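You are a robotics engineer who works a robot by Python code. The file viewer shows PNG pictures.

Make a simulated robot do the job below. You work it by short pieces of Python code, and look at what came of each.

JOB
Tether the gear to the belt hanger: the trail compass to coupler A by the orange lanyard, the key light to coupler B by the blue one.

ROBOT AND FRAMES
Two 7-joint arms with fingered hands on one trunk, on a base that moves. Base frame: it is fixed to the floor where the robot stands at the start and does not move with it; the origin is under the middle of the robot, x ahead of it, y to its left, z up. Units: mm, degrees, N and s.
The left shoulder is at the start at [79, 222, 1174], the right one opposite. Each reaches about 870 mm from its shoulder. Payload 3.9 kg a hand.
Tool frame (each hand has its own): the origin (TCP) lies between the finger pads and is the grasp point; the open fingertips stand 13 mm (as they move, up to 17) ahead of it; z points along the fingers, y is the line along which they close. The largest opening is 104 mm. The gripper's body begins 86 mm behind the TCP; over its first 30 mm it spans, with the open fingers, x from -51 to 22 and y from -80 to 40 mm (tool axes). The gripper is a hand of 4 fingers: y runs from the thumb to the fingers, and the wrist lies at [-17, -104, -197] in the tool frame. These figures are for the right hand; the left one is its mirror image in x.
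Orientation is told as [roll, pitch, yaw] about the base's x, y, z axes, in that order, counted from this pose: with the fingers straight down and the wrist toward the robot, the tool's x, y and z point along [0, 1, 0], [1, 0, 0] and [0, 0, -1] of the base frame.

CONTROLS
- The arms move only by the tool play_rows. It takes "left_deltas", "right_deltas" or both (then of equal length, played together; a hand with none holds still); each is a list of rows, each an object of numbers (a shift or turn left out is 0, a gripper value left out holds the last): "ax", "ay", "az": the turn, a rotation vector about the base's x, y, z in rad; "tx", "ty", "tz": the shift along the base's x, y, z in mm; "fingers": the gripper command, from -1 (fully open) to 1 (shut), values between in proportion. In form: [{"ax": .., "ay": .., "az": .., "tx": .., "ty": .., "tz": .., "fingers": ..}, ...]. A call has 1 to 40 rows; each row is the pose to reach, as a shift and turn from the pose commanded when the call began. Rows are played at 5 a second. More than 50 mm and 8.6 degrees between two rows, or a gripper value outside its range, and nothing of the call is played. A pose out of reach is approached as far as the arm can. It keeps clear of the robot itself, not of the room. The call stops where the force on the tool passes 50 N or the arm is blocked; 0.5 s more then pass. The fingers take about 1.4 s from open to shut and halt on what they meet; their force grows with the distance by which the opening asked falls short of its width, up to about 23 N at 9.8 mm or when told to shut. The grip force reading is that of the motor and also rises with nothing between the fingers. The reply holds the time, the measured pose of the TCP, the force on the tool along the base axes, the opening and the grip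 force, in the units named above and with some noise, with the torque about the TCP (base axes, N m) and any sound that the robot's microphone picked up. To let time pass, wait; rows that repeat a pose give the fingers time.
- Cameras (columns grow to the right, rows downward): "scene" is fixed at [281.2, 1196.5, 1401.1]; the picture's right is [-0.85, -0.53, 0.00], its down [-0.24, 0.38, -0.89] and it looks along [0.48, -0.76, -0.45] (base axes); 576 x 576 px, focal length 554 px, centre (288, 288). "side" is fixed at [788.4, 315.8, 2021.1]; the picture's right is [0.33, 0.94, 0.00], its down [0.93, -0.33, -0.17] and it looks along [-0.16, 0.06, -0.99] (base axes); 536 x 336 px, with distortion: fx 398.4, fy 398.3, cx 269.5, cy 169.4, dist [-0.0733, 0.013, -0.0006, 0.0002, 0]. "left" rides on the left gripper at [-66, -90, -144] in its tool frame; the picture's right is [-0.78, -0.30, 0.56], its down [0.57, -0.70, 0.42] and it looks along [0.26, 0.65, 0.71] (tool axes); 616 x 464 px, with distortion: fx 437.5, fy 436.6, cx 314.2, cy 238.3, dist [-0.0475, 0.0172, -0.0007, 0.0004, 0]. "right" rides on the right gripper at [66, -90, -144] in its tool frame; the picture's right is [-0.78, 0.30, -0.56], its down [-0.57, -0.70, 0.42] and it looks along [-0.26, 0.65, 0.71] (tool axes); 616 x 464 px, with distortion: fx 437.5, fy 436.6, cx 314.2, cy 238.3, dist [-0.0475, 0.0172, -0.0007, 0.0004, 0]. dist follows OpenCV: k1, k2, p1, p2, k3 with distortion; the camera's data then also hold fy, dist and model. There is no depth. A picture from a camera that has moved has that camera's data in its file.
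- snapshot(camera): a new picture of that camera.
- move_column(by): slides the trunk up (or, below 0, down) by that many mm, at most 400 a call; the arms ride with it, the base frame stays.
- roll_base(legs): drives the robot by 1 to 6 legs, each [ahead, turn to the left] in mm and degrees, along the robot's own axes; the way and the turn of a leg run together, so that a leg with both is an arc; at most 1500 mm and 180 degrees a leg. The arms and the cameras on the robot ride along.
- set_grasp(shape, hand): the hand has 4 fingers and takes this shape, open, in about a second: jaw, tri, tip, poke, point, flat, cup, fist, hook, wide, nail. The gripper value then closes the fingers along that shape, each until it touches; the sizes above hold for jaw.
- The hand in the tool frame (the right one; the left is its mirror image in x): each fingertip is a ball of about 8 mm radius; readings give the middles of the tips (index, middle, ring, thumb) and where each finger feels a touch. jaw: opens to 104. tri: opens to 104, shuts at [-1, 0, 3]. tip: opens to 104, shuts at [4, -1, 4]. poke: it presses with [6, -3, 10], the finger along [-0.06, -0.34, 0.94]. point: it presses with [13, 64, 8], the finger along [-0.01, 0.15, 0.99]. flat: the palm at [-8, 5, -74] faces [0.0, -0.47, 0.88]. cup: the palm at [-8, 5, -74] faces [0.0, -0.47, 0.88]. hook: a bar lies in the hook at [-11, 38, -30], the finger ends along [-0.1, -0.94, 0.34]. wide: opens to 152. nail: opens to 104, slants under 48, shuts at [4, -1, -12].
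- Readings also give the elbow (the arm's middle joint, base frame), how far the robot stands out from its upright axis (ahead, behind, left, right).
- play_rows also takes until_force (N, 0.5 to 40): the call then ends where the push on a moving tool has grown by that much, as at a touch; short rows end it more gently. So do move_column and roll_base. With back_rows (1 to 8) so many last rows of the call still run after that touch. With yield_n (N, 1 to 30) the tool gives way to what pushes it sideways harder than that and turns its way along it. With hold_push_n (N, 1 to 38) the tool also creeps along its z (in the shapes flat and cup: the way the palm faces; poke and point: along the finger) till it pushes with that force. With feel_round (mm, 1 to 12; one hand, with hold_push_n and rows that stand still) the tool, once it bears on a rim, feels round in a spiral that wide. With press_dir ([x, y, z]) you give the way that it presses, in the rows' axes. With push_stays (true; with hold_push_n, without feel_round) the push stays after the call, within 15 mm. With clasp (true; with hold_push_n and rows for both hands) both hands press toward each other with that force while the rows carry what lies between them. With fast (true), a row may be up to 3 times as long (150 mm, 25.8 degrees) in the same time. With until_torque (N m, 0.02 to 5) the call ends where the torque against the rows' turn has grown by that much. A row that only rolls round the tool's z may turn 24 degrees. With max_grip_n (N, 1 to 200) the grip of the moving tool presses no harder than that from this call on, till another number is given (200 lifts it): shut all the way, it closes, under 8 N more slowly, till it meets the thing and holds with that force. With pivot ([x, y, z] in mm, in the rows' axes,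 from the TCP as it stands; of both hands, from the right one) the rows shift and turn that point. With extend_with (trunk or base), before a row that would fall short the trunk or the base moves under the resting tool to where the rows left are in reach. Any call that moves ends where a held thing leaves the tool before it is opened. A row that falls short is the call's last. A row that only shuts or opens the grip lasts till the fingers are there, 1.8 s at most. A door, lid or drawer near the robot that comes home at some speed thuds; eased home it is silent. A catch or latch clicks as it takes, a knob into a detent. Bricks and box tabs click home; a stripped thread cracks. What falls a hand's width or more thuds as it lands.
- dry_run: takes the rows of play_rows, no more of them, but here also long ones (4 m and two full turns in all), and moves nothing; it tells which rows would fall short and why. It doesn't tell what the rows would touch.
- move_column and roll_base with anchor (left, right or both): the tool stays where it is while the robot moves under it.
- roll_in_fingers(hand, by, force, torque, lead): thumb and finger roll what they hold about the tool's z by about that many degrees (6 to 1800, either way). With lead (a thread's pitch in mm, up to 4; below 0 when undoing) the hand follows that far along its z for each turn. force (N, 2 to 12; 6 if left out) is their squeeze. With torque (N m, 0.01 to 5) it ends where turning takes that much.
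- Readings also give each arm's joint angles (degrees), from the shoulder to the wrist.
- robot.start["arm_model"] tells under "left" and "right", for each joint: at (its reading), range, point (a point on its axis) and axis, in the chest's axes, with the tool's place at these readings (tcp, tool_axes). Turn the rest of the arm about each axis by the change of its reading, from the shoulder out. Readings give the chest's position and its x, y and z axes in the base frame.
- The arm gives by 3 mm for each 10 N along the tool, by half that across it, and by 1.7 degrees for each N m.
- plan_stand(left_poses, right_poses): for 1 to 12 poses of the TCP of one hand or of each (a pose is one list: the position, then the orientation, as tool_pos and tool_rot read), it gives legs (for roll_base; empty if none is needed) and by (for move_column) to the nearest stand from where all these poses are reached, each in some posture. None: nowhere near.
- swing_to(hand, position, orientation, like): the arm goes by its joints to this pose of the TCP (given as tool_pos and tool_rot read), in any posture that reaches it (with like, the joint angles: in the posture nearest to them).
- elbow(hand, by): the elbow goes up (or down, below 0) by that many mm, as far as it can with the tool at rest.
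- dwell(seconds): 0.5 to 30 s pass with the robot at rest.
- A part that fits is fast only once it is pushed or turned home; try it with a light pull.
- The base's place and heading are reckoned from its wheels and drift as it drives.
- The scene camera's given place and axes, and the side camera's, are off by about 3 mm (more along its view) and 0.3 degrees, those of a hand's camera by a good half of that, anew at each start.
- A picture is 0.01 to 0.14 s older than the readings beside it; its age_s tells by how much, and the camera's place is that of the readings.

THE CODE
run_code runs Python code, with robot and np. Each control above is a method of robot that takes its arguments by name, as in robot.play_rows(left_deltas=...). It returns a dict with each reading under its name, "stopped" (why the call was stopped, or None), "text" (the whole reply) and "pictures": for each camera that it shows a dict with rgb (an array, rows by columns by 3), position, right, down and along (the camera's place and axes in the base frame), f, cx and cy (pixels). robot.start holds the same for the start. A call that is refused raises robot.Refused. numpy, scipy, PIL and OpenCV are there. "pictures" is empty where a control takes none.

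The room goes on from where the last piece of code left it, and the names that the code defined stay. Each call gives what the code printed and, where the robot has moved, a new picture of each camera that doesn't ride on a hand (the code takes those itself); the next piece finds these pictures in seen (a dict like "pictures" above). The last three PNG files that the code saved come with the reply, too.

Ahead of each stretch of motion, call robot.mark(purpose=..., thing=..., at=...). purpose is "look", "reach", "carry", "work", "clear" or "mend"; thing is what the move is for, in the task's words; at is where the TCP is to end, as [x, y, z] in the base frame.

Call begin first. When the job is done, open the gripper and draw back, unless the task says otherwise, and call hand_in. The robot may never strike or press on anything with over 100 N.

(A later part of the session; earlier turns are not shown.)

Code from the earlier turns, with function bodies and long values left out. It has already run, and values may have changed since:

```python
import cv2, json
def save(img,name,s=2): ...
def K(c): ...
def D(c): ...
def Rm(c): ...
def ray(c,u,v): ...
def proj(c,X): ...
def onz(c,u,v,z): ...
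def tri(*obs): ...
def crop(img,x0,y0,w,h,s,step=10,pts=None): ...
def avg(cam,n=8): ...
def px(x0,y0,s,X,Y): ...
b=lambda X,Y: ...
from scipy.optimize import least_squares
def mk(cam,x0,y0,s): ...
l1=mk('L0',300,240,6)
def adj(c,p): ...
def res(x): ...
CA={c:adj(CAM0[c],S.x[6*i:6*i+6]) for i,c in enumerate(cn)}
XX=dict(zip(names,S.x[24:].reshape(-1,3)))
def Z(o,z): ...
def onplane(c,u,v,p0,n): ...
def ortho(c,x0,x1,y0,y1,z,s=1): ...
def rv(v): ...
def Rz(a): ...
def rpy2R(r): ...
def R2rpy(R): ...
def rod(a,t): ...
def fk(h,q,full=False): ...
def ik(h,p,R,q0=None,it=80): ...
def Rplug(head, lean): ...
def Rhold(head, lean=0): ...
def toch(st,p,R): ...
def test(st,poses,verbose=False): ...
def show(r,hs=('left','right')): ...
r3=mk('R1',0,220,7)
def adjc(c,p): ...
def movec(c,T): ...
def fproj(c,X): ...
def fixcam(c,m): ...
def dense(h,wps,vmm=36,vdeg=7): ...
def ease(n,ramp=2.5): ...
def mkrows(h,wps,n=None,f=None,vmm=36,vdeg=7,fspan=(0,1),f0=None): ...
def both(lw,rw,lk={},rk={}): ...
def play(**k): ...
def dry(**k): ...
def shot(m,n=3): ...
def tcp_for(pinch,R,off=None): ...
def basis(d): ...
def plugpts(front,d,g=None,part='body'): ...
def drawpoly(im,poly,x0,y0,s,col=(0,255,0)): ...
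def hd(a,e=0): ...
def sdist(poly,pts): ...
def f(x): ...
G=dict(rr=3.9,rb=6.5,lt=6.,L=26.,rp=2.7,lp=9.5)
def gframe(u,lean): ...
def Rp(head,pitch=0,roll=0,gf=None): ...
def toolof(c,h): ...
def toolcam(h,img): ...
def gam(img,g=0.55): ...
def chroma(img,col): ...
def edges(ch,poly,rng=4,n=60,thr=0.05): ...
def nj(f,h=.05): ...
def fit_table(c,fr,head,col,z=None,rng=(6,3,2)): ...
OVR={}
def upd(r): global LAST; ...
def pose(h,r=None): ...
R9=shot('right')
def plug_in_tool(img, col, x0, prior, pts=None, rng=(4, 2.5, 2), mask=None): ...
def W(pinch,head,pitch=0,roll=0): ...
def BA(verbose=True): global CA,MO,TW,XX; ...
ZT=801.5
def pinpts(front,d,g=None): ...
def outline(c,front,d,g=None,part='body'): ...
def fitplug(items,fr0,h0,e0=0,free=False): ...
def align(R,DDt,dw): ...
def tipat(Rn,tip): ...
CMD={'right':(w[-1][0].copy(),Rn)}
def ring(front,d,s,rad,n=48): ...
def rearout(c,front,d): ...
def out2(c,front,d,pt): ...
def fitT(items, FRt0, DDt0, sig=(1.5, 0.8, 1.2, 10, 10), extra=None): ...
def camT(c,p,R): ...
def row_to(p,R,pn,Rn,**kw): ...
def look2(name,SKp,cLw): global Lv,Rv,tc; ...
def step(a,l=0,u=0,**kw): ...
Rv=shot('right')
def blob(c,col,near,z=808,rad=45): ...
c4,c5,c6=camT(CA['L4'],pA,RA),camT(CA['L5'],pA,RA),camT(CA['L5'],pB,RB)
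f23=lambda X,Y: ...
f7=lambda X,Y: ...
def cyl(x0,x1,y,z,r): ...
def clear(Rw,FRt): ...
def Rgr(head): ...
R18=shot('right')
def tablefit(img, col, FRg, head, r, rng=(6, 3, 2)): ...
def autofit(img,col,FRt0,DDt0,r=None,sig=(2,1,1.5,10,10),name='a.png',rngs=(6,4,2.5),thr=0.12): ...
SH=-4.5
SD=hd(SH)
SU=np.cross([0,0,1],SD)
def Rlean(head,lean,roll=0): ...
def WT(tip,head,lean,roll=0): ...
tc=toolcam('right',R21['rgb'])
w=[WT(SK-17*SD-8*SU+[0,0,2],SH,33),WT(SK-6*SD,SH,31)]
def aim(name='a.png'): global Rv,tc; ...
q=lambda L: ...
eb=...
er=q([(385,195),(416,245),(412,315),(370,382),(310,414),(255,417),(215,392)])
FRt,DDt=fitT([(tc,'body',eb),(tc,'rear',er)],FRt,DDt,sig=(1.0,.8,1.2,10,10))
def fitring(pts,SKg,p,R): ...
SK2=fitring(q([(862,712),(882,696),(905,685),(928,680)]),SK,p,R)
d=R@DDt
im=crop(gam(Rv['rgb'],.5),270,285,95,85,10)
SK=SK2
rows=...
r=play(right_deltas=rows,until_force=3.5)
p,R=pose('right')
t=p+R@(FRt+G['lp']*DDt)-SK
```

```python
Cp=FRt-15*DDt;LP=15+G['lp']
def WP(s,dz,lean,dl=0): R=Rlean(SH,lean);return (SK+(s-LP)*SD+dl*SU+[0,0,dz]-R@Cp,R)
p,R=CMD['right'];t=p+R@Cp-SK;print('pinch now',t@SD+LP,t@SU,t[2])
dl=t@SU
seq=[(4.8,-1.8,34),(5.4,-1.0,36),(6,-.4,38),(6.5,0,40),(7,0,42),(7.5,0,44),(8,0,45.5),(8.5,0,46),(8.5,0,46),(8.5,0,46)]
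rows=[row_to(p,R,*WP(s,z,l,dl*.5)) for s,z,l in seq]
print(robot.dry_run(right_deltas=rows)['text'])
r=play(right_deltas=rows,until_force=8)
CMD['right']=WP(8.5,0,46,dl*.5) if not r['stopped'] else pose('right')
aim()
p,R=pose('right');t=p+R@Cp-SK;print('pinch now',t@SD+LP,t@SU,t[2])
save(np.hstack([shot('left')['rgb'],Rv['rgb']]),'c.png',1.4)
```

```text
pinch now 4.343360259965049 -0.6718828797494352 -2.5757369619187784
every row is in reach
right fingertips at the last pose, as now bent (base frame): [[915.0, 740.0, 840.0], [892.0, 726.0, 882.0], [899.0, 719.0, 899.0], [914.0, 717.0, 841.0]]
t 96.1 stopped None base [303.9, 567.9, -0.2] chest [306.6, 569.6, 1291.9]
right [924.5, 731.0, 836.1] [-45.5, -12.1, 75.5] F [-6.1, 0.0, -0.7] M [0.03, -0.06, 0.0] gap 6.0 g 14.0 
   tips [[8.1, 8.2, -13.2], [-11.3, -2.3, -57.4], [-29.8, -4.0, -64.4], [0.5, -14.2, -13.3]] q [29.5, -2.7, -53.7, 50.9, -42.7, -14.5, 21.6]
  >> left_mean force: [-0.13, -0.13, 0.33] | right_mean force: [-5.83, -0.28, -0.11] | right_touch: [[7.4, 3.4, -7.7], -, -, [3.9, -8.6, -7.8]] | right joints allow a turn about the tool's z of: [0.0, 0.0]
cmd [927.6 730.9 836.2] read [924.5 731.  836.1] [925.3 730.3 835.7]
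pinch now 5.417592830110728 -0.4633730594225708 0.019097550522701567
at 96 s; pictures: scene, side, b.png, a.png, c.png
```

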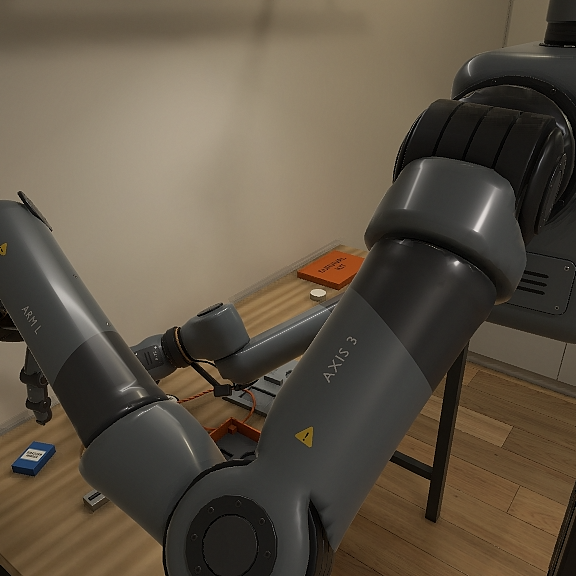

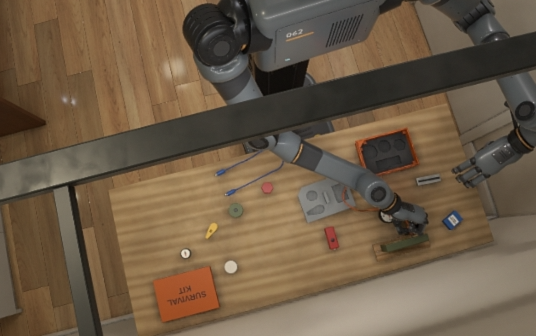

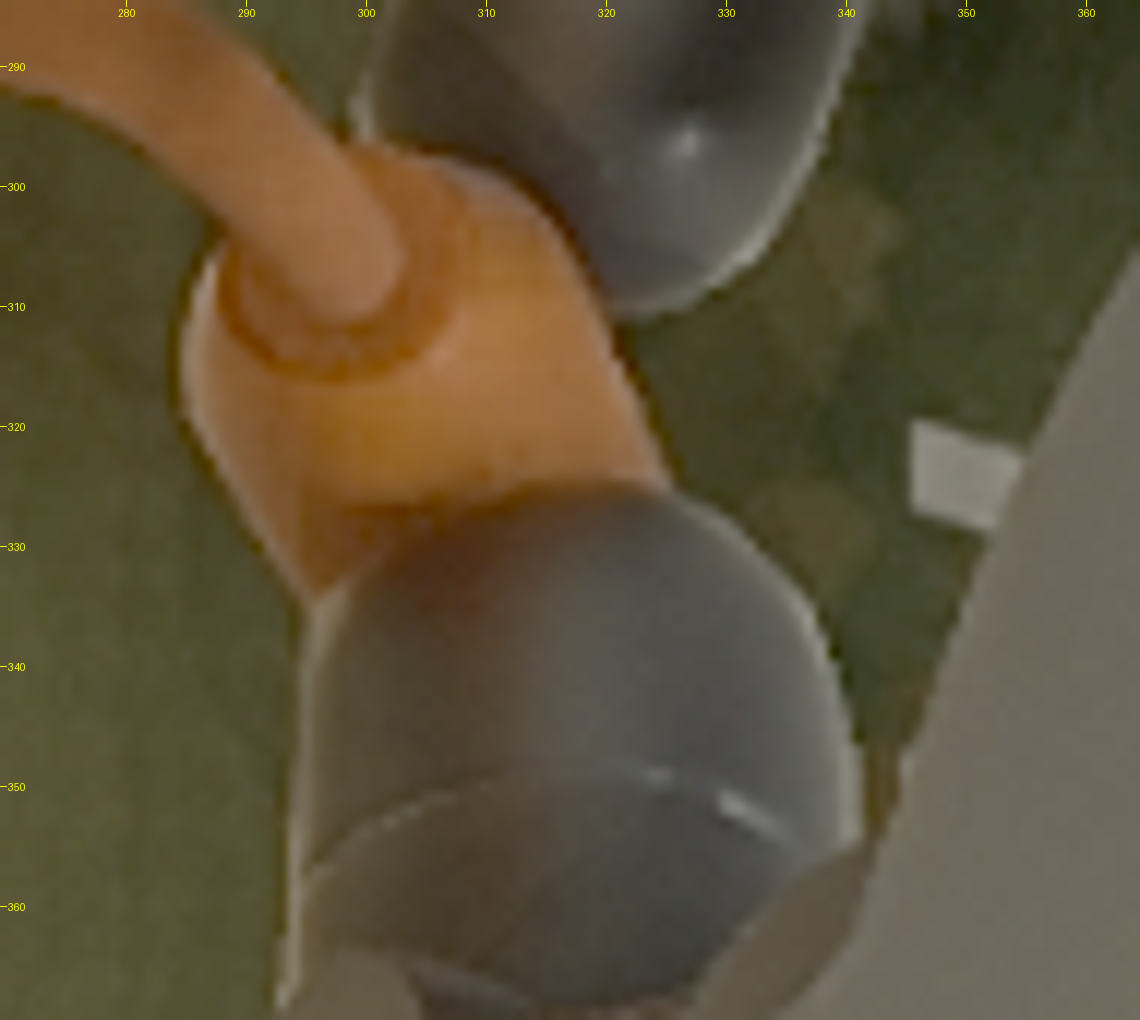

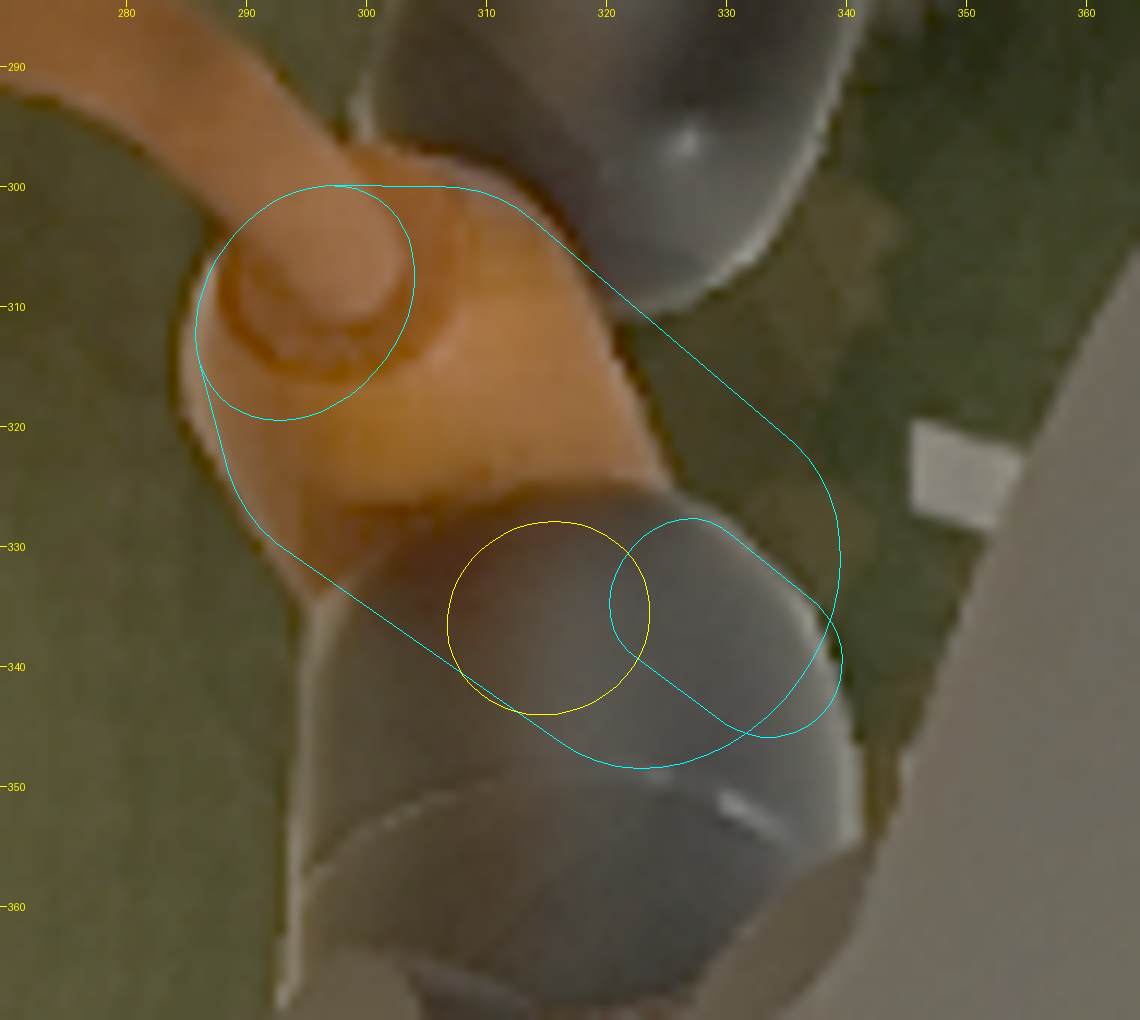

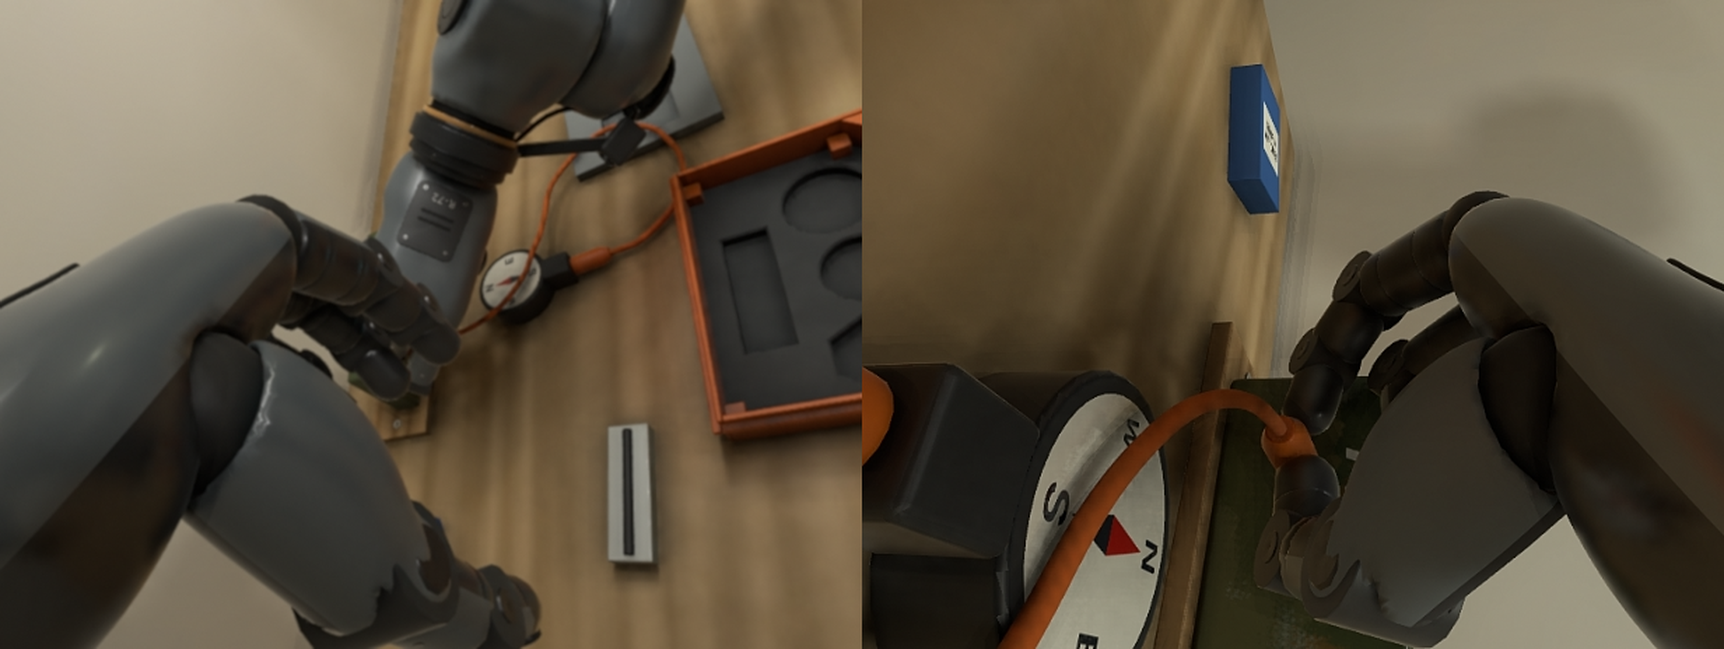

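```python
rows=[step(a) for a in [1.2,2.4,3.6,4.8,6,7,8,8,8]]
print(robot.dry_run(right_deltas=rows)['text'])
r=play(right_deltas=rows,until_force=10,max_grip_n=20)
CMD['right']=pose('right');aim()
p,R=pose('right');t=p+R@Cp-SK;print('pinch now',t@SD+LP,t@SU,t[2])
```

```text
every row is in reach
right fingertips at the last pose, as now bent (base frame): [[923.0, 740.0, 840.0], [900.0, 726.0, 882.0], [907.0, 718.0, 899.0], [922.0, 717.0, 841.0]]
t 98.1 stopped None base [303.9, 567.9, -0.2] chest [306.5, 569.7, 1292.1]
right [931.0, 730.6, 836.9] [-45.5, -12.1, 75.8] F [-9.0, -0.5, 2.7] M [-0.02, 0.02, -0.04] gap 4.7 g 19.9 
   tips [[8.0, 6.6, -12.9], [-11.3, -2.3, -57.4], [-29.8, -4.0, -64.4], [0.5, -14.3, -12.2]] q [33.1, -0.8, -58.0, 48.8, -45.5, -14.3, 31.3]
  >> left_mean force: [-0.11, 0.0, -0.09] | right_mean force: [-8.97, -0.41, 0.98] | right_touch: [[6.7, 1.9, -7.8], -, -, [2.6, -8.9, -4.1]] | right joints allow a turn about the tool's z of: [0.0, 0.0] | heard: snap
cmd [931.  730.6 836.9] read [931.  730.6 836.9] [930.5 732.  836.4]
pinch now 11.93840137259492 -0.4073161204294956 0.8190975505226561
at 98 s; pictures: scene, side, b.png, a.png
```

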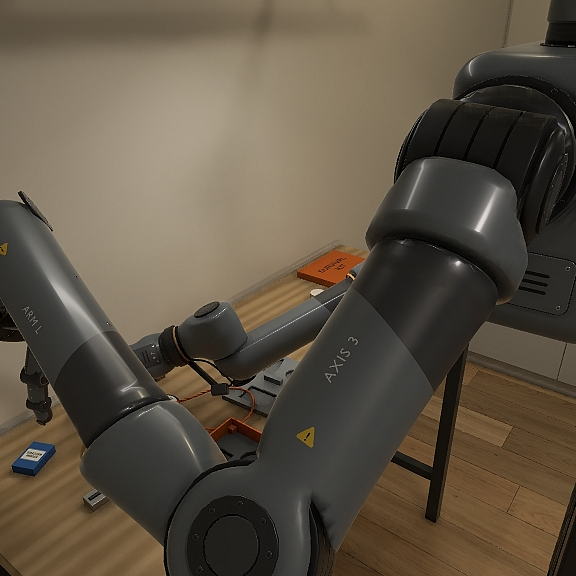

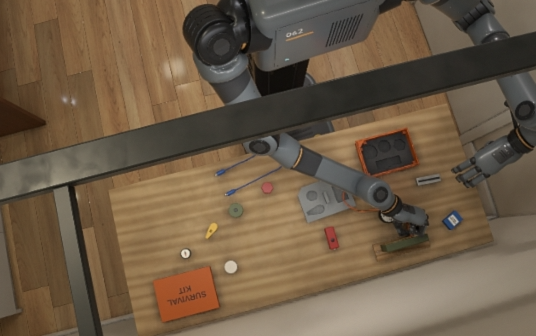

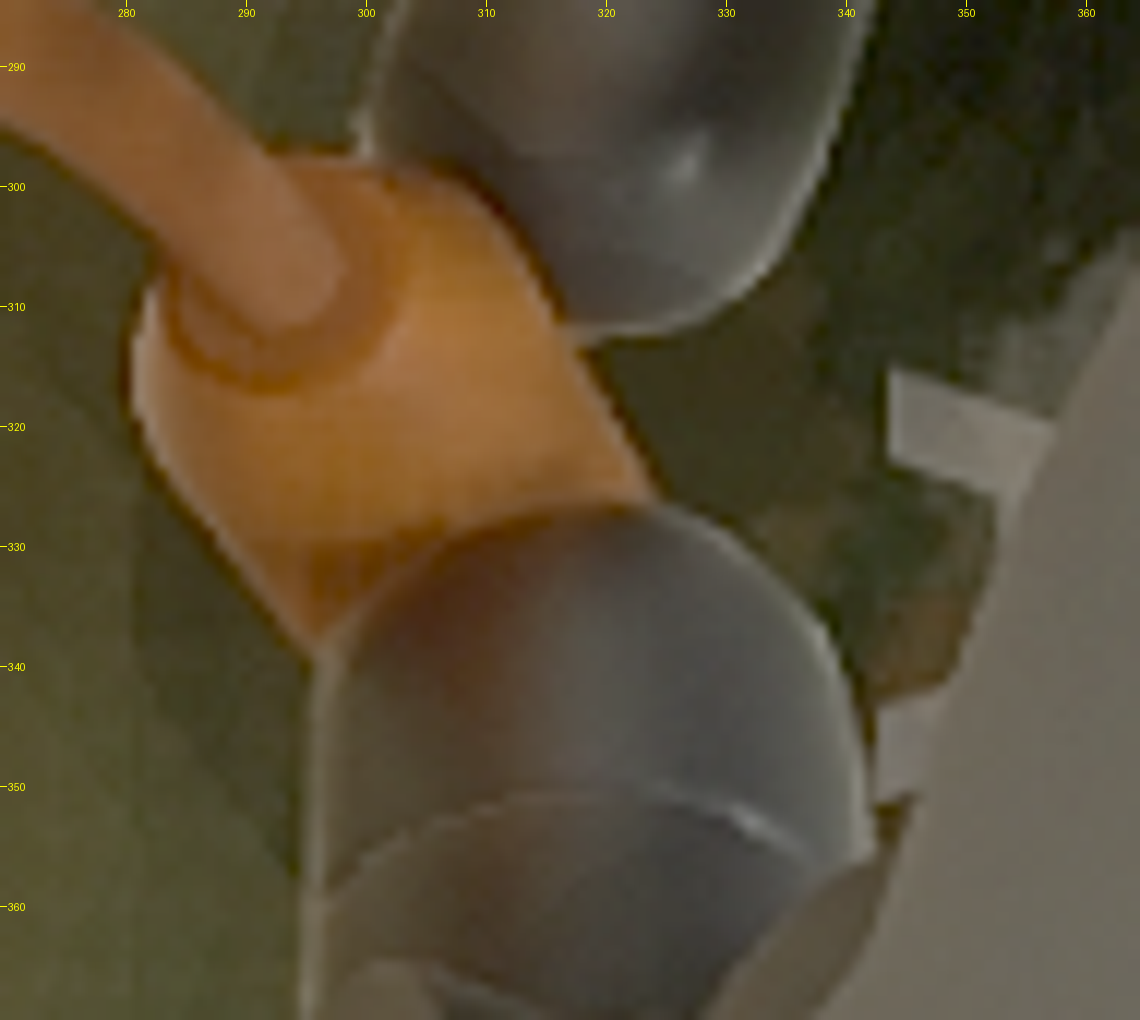

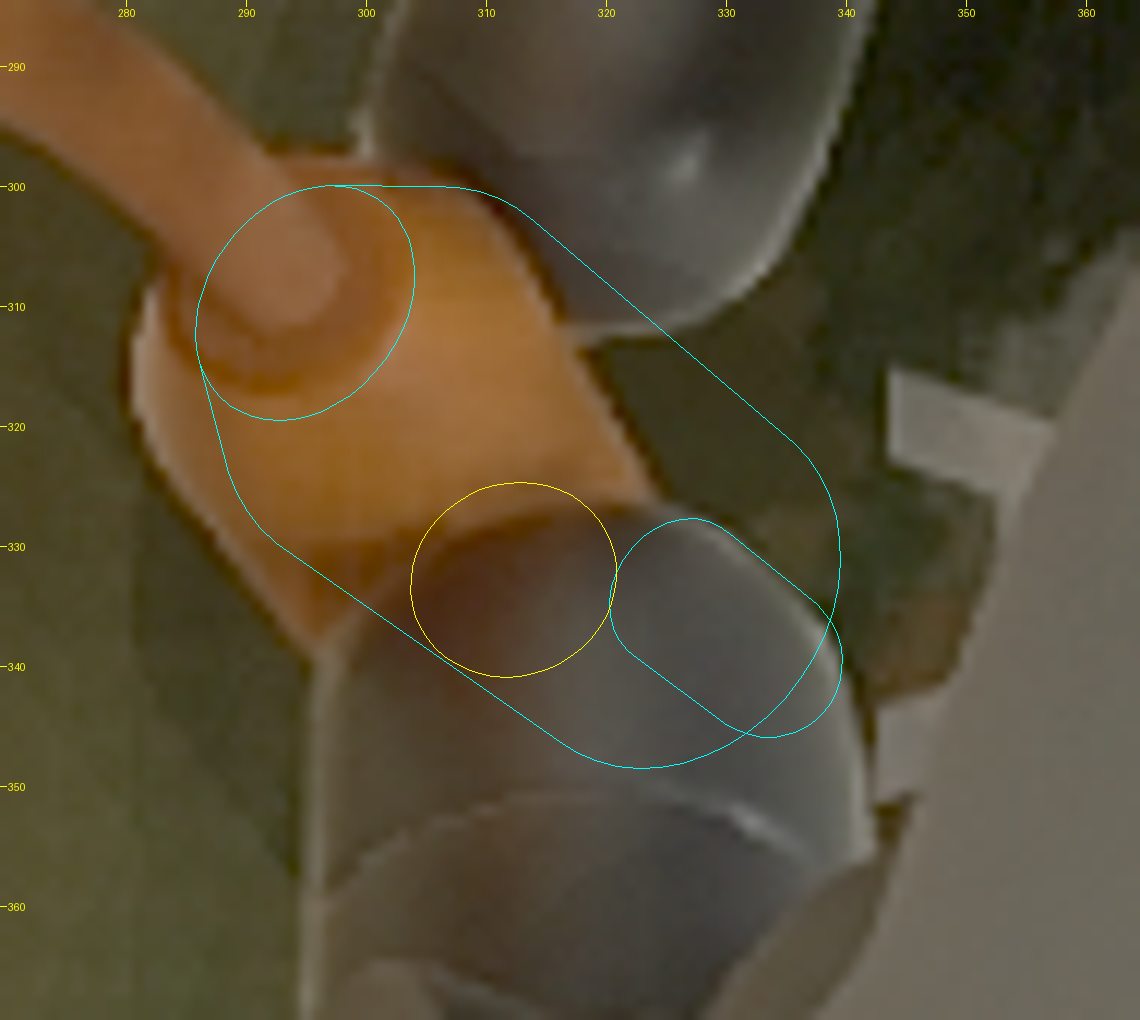

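```python
rows=[step(-a,0,-.3) for a in [2,4,5.5,7,7.5,7.5,7.5]]
r=play(right_deltas=rows,max_grip_n=14)
Rv=shot('right');crop(gam(Rv['rgb'],.5),265,275,110,110,6).save('a.png')
sdv=fixcam(shot('side'),'sd');ortho(sdv,500,1000,150,850,806,2).save('b.png')
```

```text
t 99.6 stopped None base [303.9, 567.9, -0.3] chest [307.8, 569.0, 1291.2]
right [929.3, 729.3, 837.3] [-45.6, -12.1, 75.5] F [1.9, -0.5, 2.5] M [0.05, 0.04, 0.02] gap 4.0 g 14.5 
   tips [[7.6, 8.6, -11.9], [-11.3, -2.3, -57.4], [-29.8, -4.0, -64.4], [0.5, -12.3, -12.9]] q [33.2, 0.4, -59.7, 50.6, -44.2, -15.7, 31.6]
  >> left_mean force: [-0.07, 0.41, 0.06] | right_mean force: [2.63, 0.16, 2.48] | right_touch: [[6.8, 4.1, -7.7], -, -, [4.4, -7.7, -4.5]] | right joints allow a turn about the tool's z of: [0.0, 0.0]
at 100 s; pictures: scene, side, a.png, b.png
```

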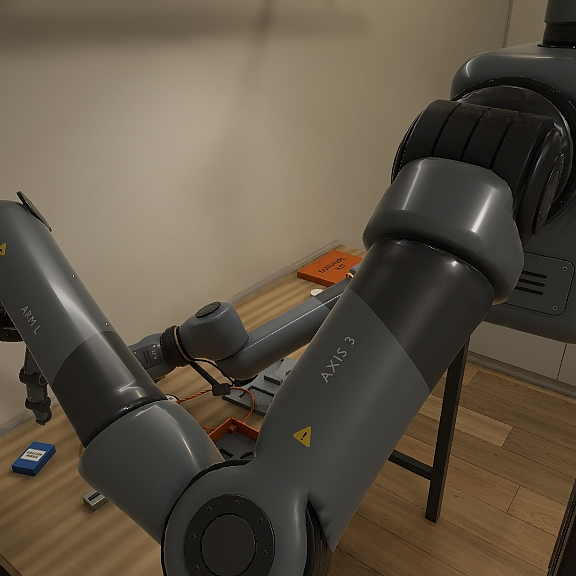

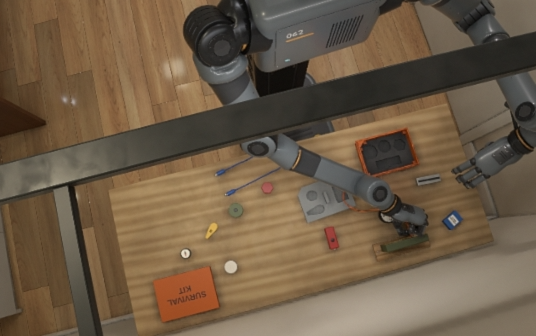

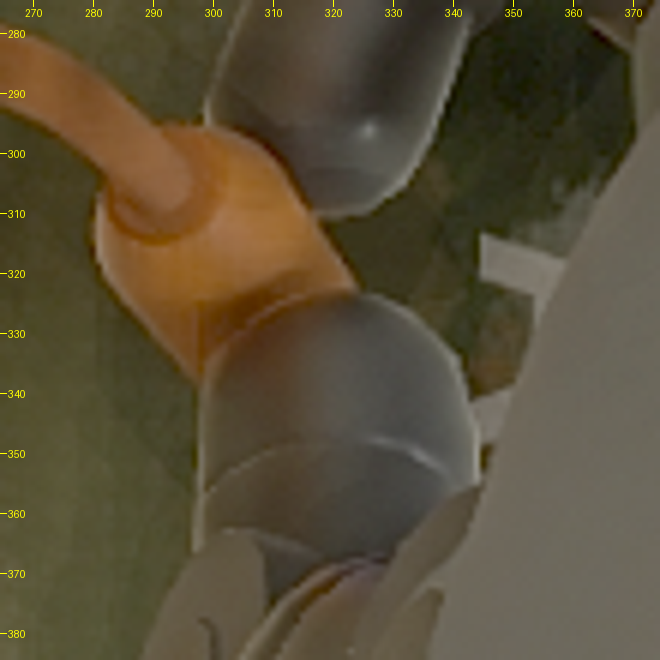

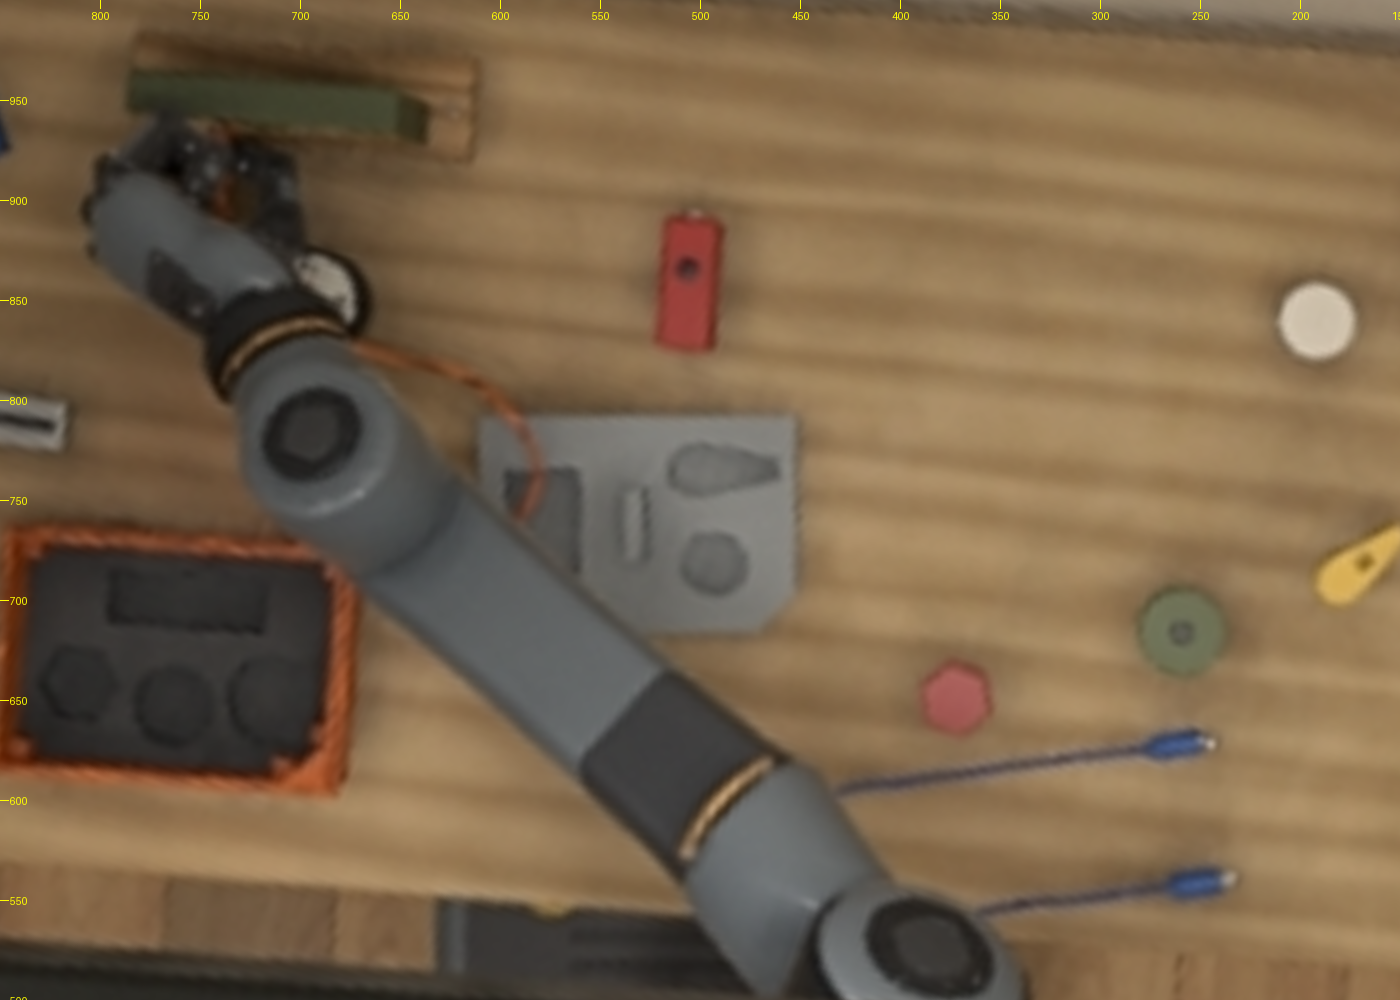

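```python
tcx=toolcam('right',R9['rgb'])
def onx(u,v,x): o,d=ray(tcx,u,v);return o+d*(x-o[0])/d[0]
print('index DIP disc closed',onx(314.5,248,16.8),'PIP',onx(348,195,18.5))
crop(gam(R18['rgb']),280,150,120,150,6).save('a.png')
# blue plugs and spool, refit from the first left picture
for nm in['blue1','blue2']:
    fr,h_,E,e=fit_table(CA['L0'],XX[nm]+13*hd(-80),-80,'b',rng=(4,3,2));print(nm,fr,h_,e)
    if nm=='blue1': FR,HH=fr,h_
print(XX['spool'],XX['hex'],[np.linalg.norm(Z(l1(*q),XX['spool'][2])-XX['spool']).round(1) for q in [(487,200),(620,60),(728,160),(590,303)]])
zk=XX['button'][2]-1.2
print('light',[Z(r3(*q),zk-1) for q in [(490,478),(872,88),(1072,240),(730,635)]],XX['klsock'],XX['button'])
```

```text
index DIP disc closed [ 16.8  25.3 -12.5] PIP [ 18.5  45.4 -29.4]
blue1 [628.4 250.3 807.9] -83.67962271642268 0.5974363745933674
blue2 [560.3 240.6 807.9] -79.99546748552412 0.4980199980767001
[684.2 260.  816.8] [651.5 371.7 815.4] [np.float64(21.7), np.float64(22.1), np.float64(21.9), np.float64(21.9)]
light [array([827.9, 519.7, 819.4]), array([886.9, 515.4, 819.4]), array([884.8, 488.5, 819.4]), array([826.9, 492.5, 819.4])] [824.3 506.7 810.8] [864.6 503.8 821.6]
at 100 s; pictures: a.png
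```

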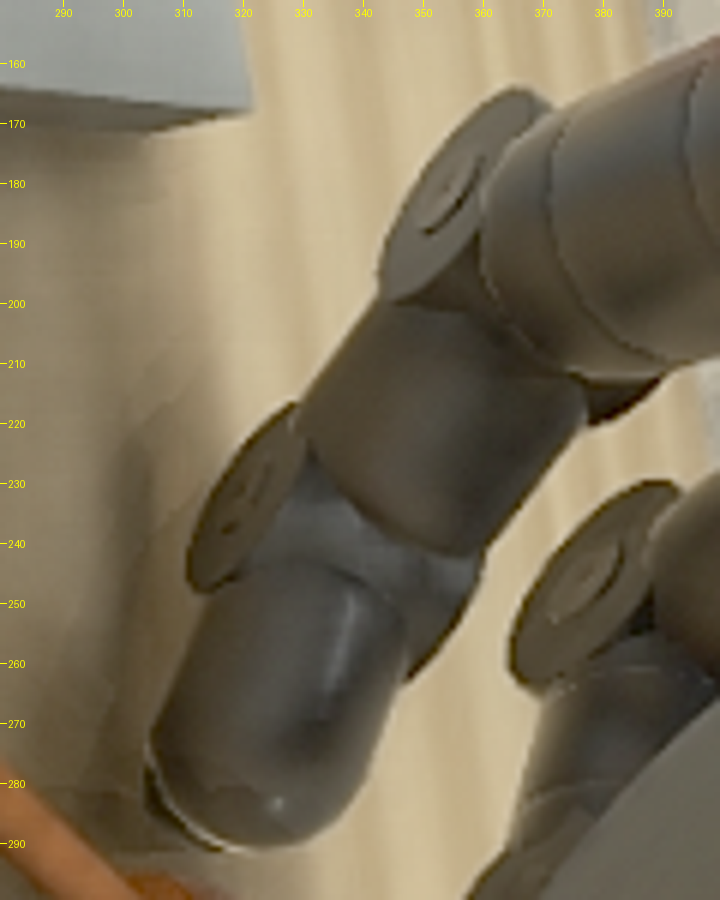

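```python
for nm,a4,a5 in [('DIP front',(745,123),(875,259)),('DIP rear',(845,108),(962,244))]:
    print(nm,tri((c4,)+f23(*a4),(c5,)+f23(*a5)))
print('DIP rear+R', [onx(314.5,248,x) for x in (16,17,18,19)],'open',[onx(320.5,232,x) for x in (17,18,19,20)])
def dspool(P,cen,rad=22,top=816.8):
    a=np.linalg.norm(P[:,:2]-cen[:2],axis=1)-rad;u=P[:,2]-top
    return float(np.where((a>0)&(u>0),np.hypot(a,u),np.maximum(a,u)).min())
FR=np.array([629.6,248.6,807.9]);HH=-81
for yz in [(31,-15),(34,-17)]:
    IDX=np.r_[cyl(1,18.5,yz[0],yz[1],8.5),cyl(2,19,50,-33,9.7)]
    for dy in [0,6,12]:
        for off in [0,-2.5]:
            Rg=Rgr(HH+dy);pc=FR-16*hd(HH)+off*np.cross([0,0,1],hd(HH));pc[2]=810.8
            print(yz,dy,off,round(dspool(IDX@Rg.T+tcp_for(pc,Rg),XX['spool']),1),round((IDX@Rg.T+tcp_for(pc,Rg))[:,2].min()-ZT,1))
```

```text
DIP front (array([ 2.6, 28.2, -9.2]), [0.3, 0.3])
DIP rear (array([18.7, 26.1, -7.9]), [0.4, 0.4])
DIP rear+R [array([ 16. ,  27.1, -10.5]), array([ 17. ,  24.8, -13.1]), array([ 18. ,  22.5, -15.7]), array([ 19. ,  20.2, -18.3])] open [array([ 17. ,  34.9, -12.4]), array([ 18. ,  32.4, -15. ]), array([ 19. ,  29.9, -17.6]), array([ 20. ,  27.5, -20.2])]
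(31, -15) 0 0 -4.2 1.0
(31, -15) 0 -2.5 -2.3 1.0
(31, -15) 6 0 -2.8 1.0
(31, -15) 6 -2.5 -1.3 1.0
(31, -15) 12 0 -2.1 1.0
(31, -15) 12 -2.5 -0.4 1.0
(34, -17) 0 0 -5.0 3.1
(34, -17) 0 -2.5 -3.5 3.1
(34, -17) 6 0 -3.7 3.1
(34, -17) 6 -2.5 -2.3 3.1
(34, -17) 12 0 -2.3 3.1
(34, -17) 12 -2.5 -1.3 3.1
at 100 s; pictures: none, as the robot has not moved
```

```python
IDX=np.r_[cyl(2.5,18.8,31.5,-16,8.7),cyl(2,19,50,-33,9.7)]
THB=cyl(-10,11,-43,-21,11)
U=np.cross([0,0,1],hd(HH));B2=np.array([560.3,240.6,807.9])
def dseg(P,a,b,r): t=np.clip((P-a)@(b-a)/((b-a)@(b-a)),0,1);return float((np.linalg.norm(P-a-np.outer(t,b-a),axis=1)-r).min())
for dy in [0,5]:
  for off,z in [(-2,819),(-2,817),(-3,815.5),(-5,814),(-7,812.5),(-7,810.8),(-9,810.8)]:
    Rg=Rgr(HH+dy);pc=FR-16*hd(HH)+off*U;pc[2]=z;p=tcp_for(pc,Rg)
    print(dy,off,z,round(dspool(IDX@Rg.T+p,XX['spool']),1),round(dseg(THB@Rg.T+p,B2,B2-26*hd(-80),6.5),1))
p,R=pose('right');pl,Rl=pose('left')
Rg=Rgr(HH+4);pc=FR-16*hd(HH)-2*U
rw=[(p+[-12,1,16],R),(p+[-45,-20,65],Rlean(-8,40)),(tcp_for([760,480,950],Rgr(-40)),Rgr(-40)),(tcp_for([640,300,900],Rgr(-72)),Rgr(-72)),(tcp_for([pc[0],pc[1],850],Rg),Rg)]
KH=-4.4;KD=hd(KH);KS=np.array([824.3,506.7,810.6]);Rk=Rhold(KH,7)
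KP=KS+43*KD+[0,-0.3,0]
lw=[([830,700,985],Rhold(5,4)),([KP[0]+4,KP[1]+25,925],Rk),([KP[0]+2,KP[1]+3,885],Rk)]
rr=[dict(tx=1.,fingers=0.58)]+mkrows('right',rw,vmm=34,vdeg=7,f=0.60)
ll=mkrows('left',lw,vmm=36,f=0.0,f0=-0.35,fspan=(.2,.9))
ll=[dict(tz=0.)]*(len(rr)-len(ll))+ll
dry(left_deltas=ll,right_deltas=rr)
for i in range(0,len(rr),2): print(i,(p+[rr[i].get(k,0) for k in('tx','ty','tz')]).round(0),(pl+[ll[i].get(k,0) for k in('tx','ty','tz')]).round(0))
```

```text
0 -2 819 -0.4 13.6
0 -2 817 -1.0 12.7
0 -3 815.5 -0.9 11.2
0 -5 814 -0.0 8.7
0 -7 812.5 1.4 6.2
0 -7 810.8 1.1 5.5
0 -9 810.8 2.2 3.7
5 -2 819 1.0 12.5
5 -2 817 -0.2 11.7
5 -3 815.5 -0.0 10.2
5 -5 814 0.8 7.9
5 -7 812.5 2.3 5.5
5 -7 810.8 2.0 4.9
5 -9 810.8 3.7 3.0
{'left_deltas': 22, 'right_deltas': 22} every row is in reach
left fingertips at the last pose, as now bent (base frame): [[855.0, 464.0, 880.0], [876.0, 462.0, 883.0], [898.0, 461.0, 889.0], [872.0, 550.0, 883.0]]
right fingertips at the last pose, as now bent (base frame): [[633.0, 267.0, 847.0], [617.0, 276.0, 893.0], [613.0, 263.0, 909.0], [612.0, 261.0, 849.0]]
0 [930. 729. 837.] [ 790.  891. 1000.]
2 [910. 729. 864.] [ 790.  891. 1000.]
4 [876. 701. 907.] [ 790.  891. 1000.]
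6 [846. 650. 923.] [ 790.  891. 1000.]
8 [818. 584. 935.] [ 792.  881. 1000.]
10 [790. 515. 941.] [804. 821. 998.]
12 [757. 455. 942.] [819. 751. 991.]
14 [716. 396. 933.] [834. 682. 982.]
16 [675. 341. 917.] [855. 609. 965.]
18 [644. 292. 893.] [870. 545. 937.]
20 [630. 259. 851.] [870. 510. 895.]
at 100 s; pictures: scene, side
```

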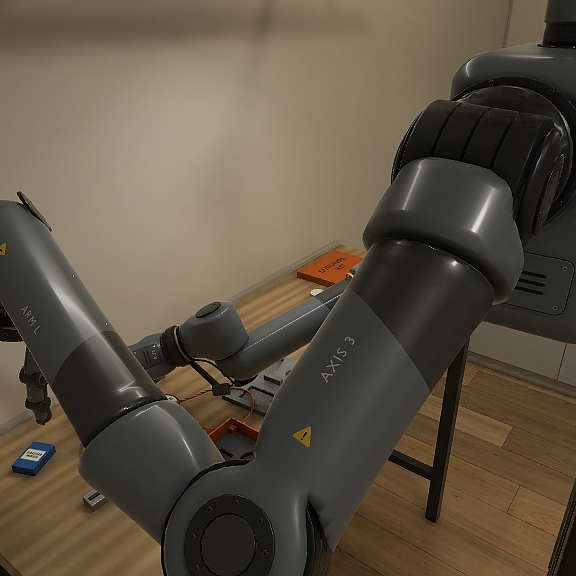

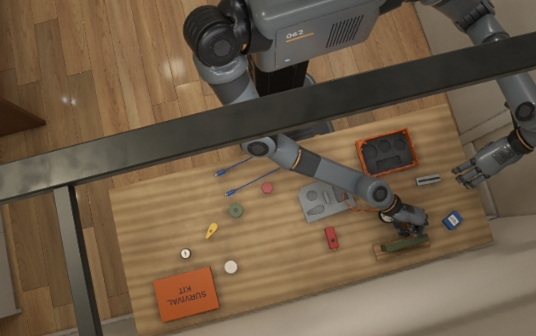

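```python
Rg=Rgr(HH+6);pc=FR-16*hd(HH)-2*U
rw[-1]=(tcp_for([pc[0],pc[1],848],Rg),Rg)
rr=[dict(tx=1.,fingers=0.58)]+mkrows('right',rw,vmm=34,vdeg=7,f=0.60)
ll=mkrows('left',lw,vmm=36,f=0.0,f0=-0.35,fspan=(.2,.9))
ll=[dict(tz=0.)]*(len(rr)-len(ll))+ll
robot.mark(purpose='reach',thing='blue lanyard',at=rw[-1][0].round(0).tolist())
r=play(left_deltas=ll,right_deltas=rr);CMD['right']=rw[-1];CMD['left']=lw[-1]
R22=shot('right');L10=shot('left')
save(R22['rgb'],'a.png',2.3);save(L10['rgb'],'b.png',2.3)
ortho(fixcam(shot('side'),'sd'),500,1000,150,850,806,2).save('c.png')
```

```text
t 105.7 stopped None base [303.9, 567.9, -0.2] chest [307.6, 568.7, 1291.4]
left [867.4, 506.0, 884.6] [6.9, 0.0, -94.4] F [0.5, -0.4, 0.3] M [0.03, 0.0, 0.04] gap 52.3 g 0.1 
   tips [[-9.8, 34.1, 3.3], [11.7, 33.6, 4.7], [32.1, 34.0, 0.8], [-0.5, -35.1, 3.2]] q [38.3, 14.4, -42.3, 80.7, 59.6, -67.9, -51.0]
right [626.2, 253.4, 838.7] [-32.3, -7.3, 2.6] F [-0.5, -0.2, 0.5] M [0.03, 0.03, -0.01] gap 22.1 g 0.0 
   tips [[9.2, 18.1, -11.8], [-11.7, -2.9, -45.3], [-29.6, -6.8, -54.4], [0.0, -20.1, -13.2]] q [-30.5, 55.6, -42.3, 123.2, -45.7, -65.7, 66.4]
  >> left joints allow a turn about the tool's z of: [60.0, -80.0] | right joints allow a turn about the tool's z of: [140.0, -300.0]
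at 106 s; pictures: scene, side, a.png, b.png, c.png
```

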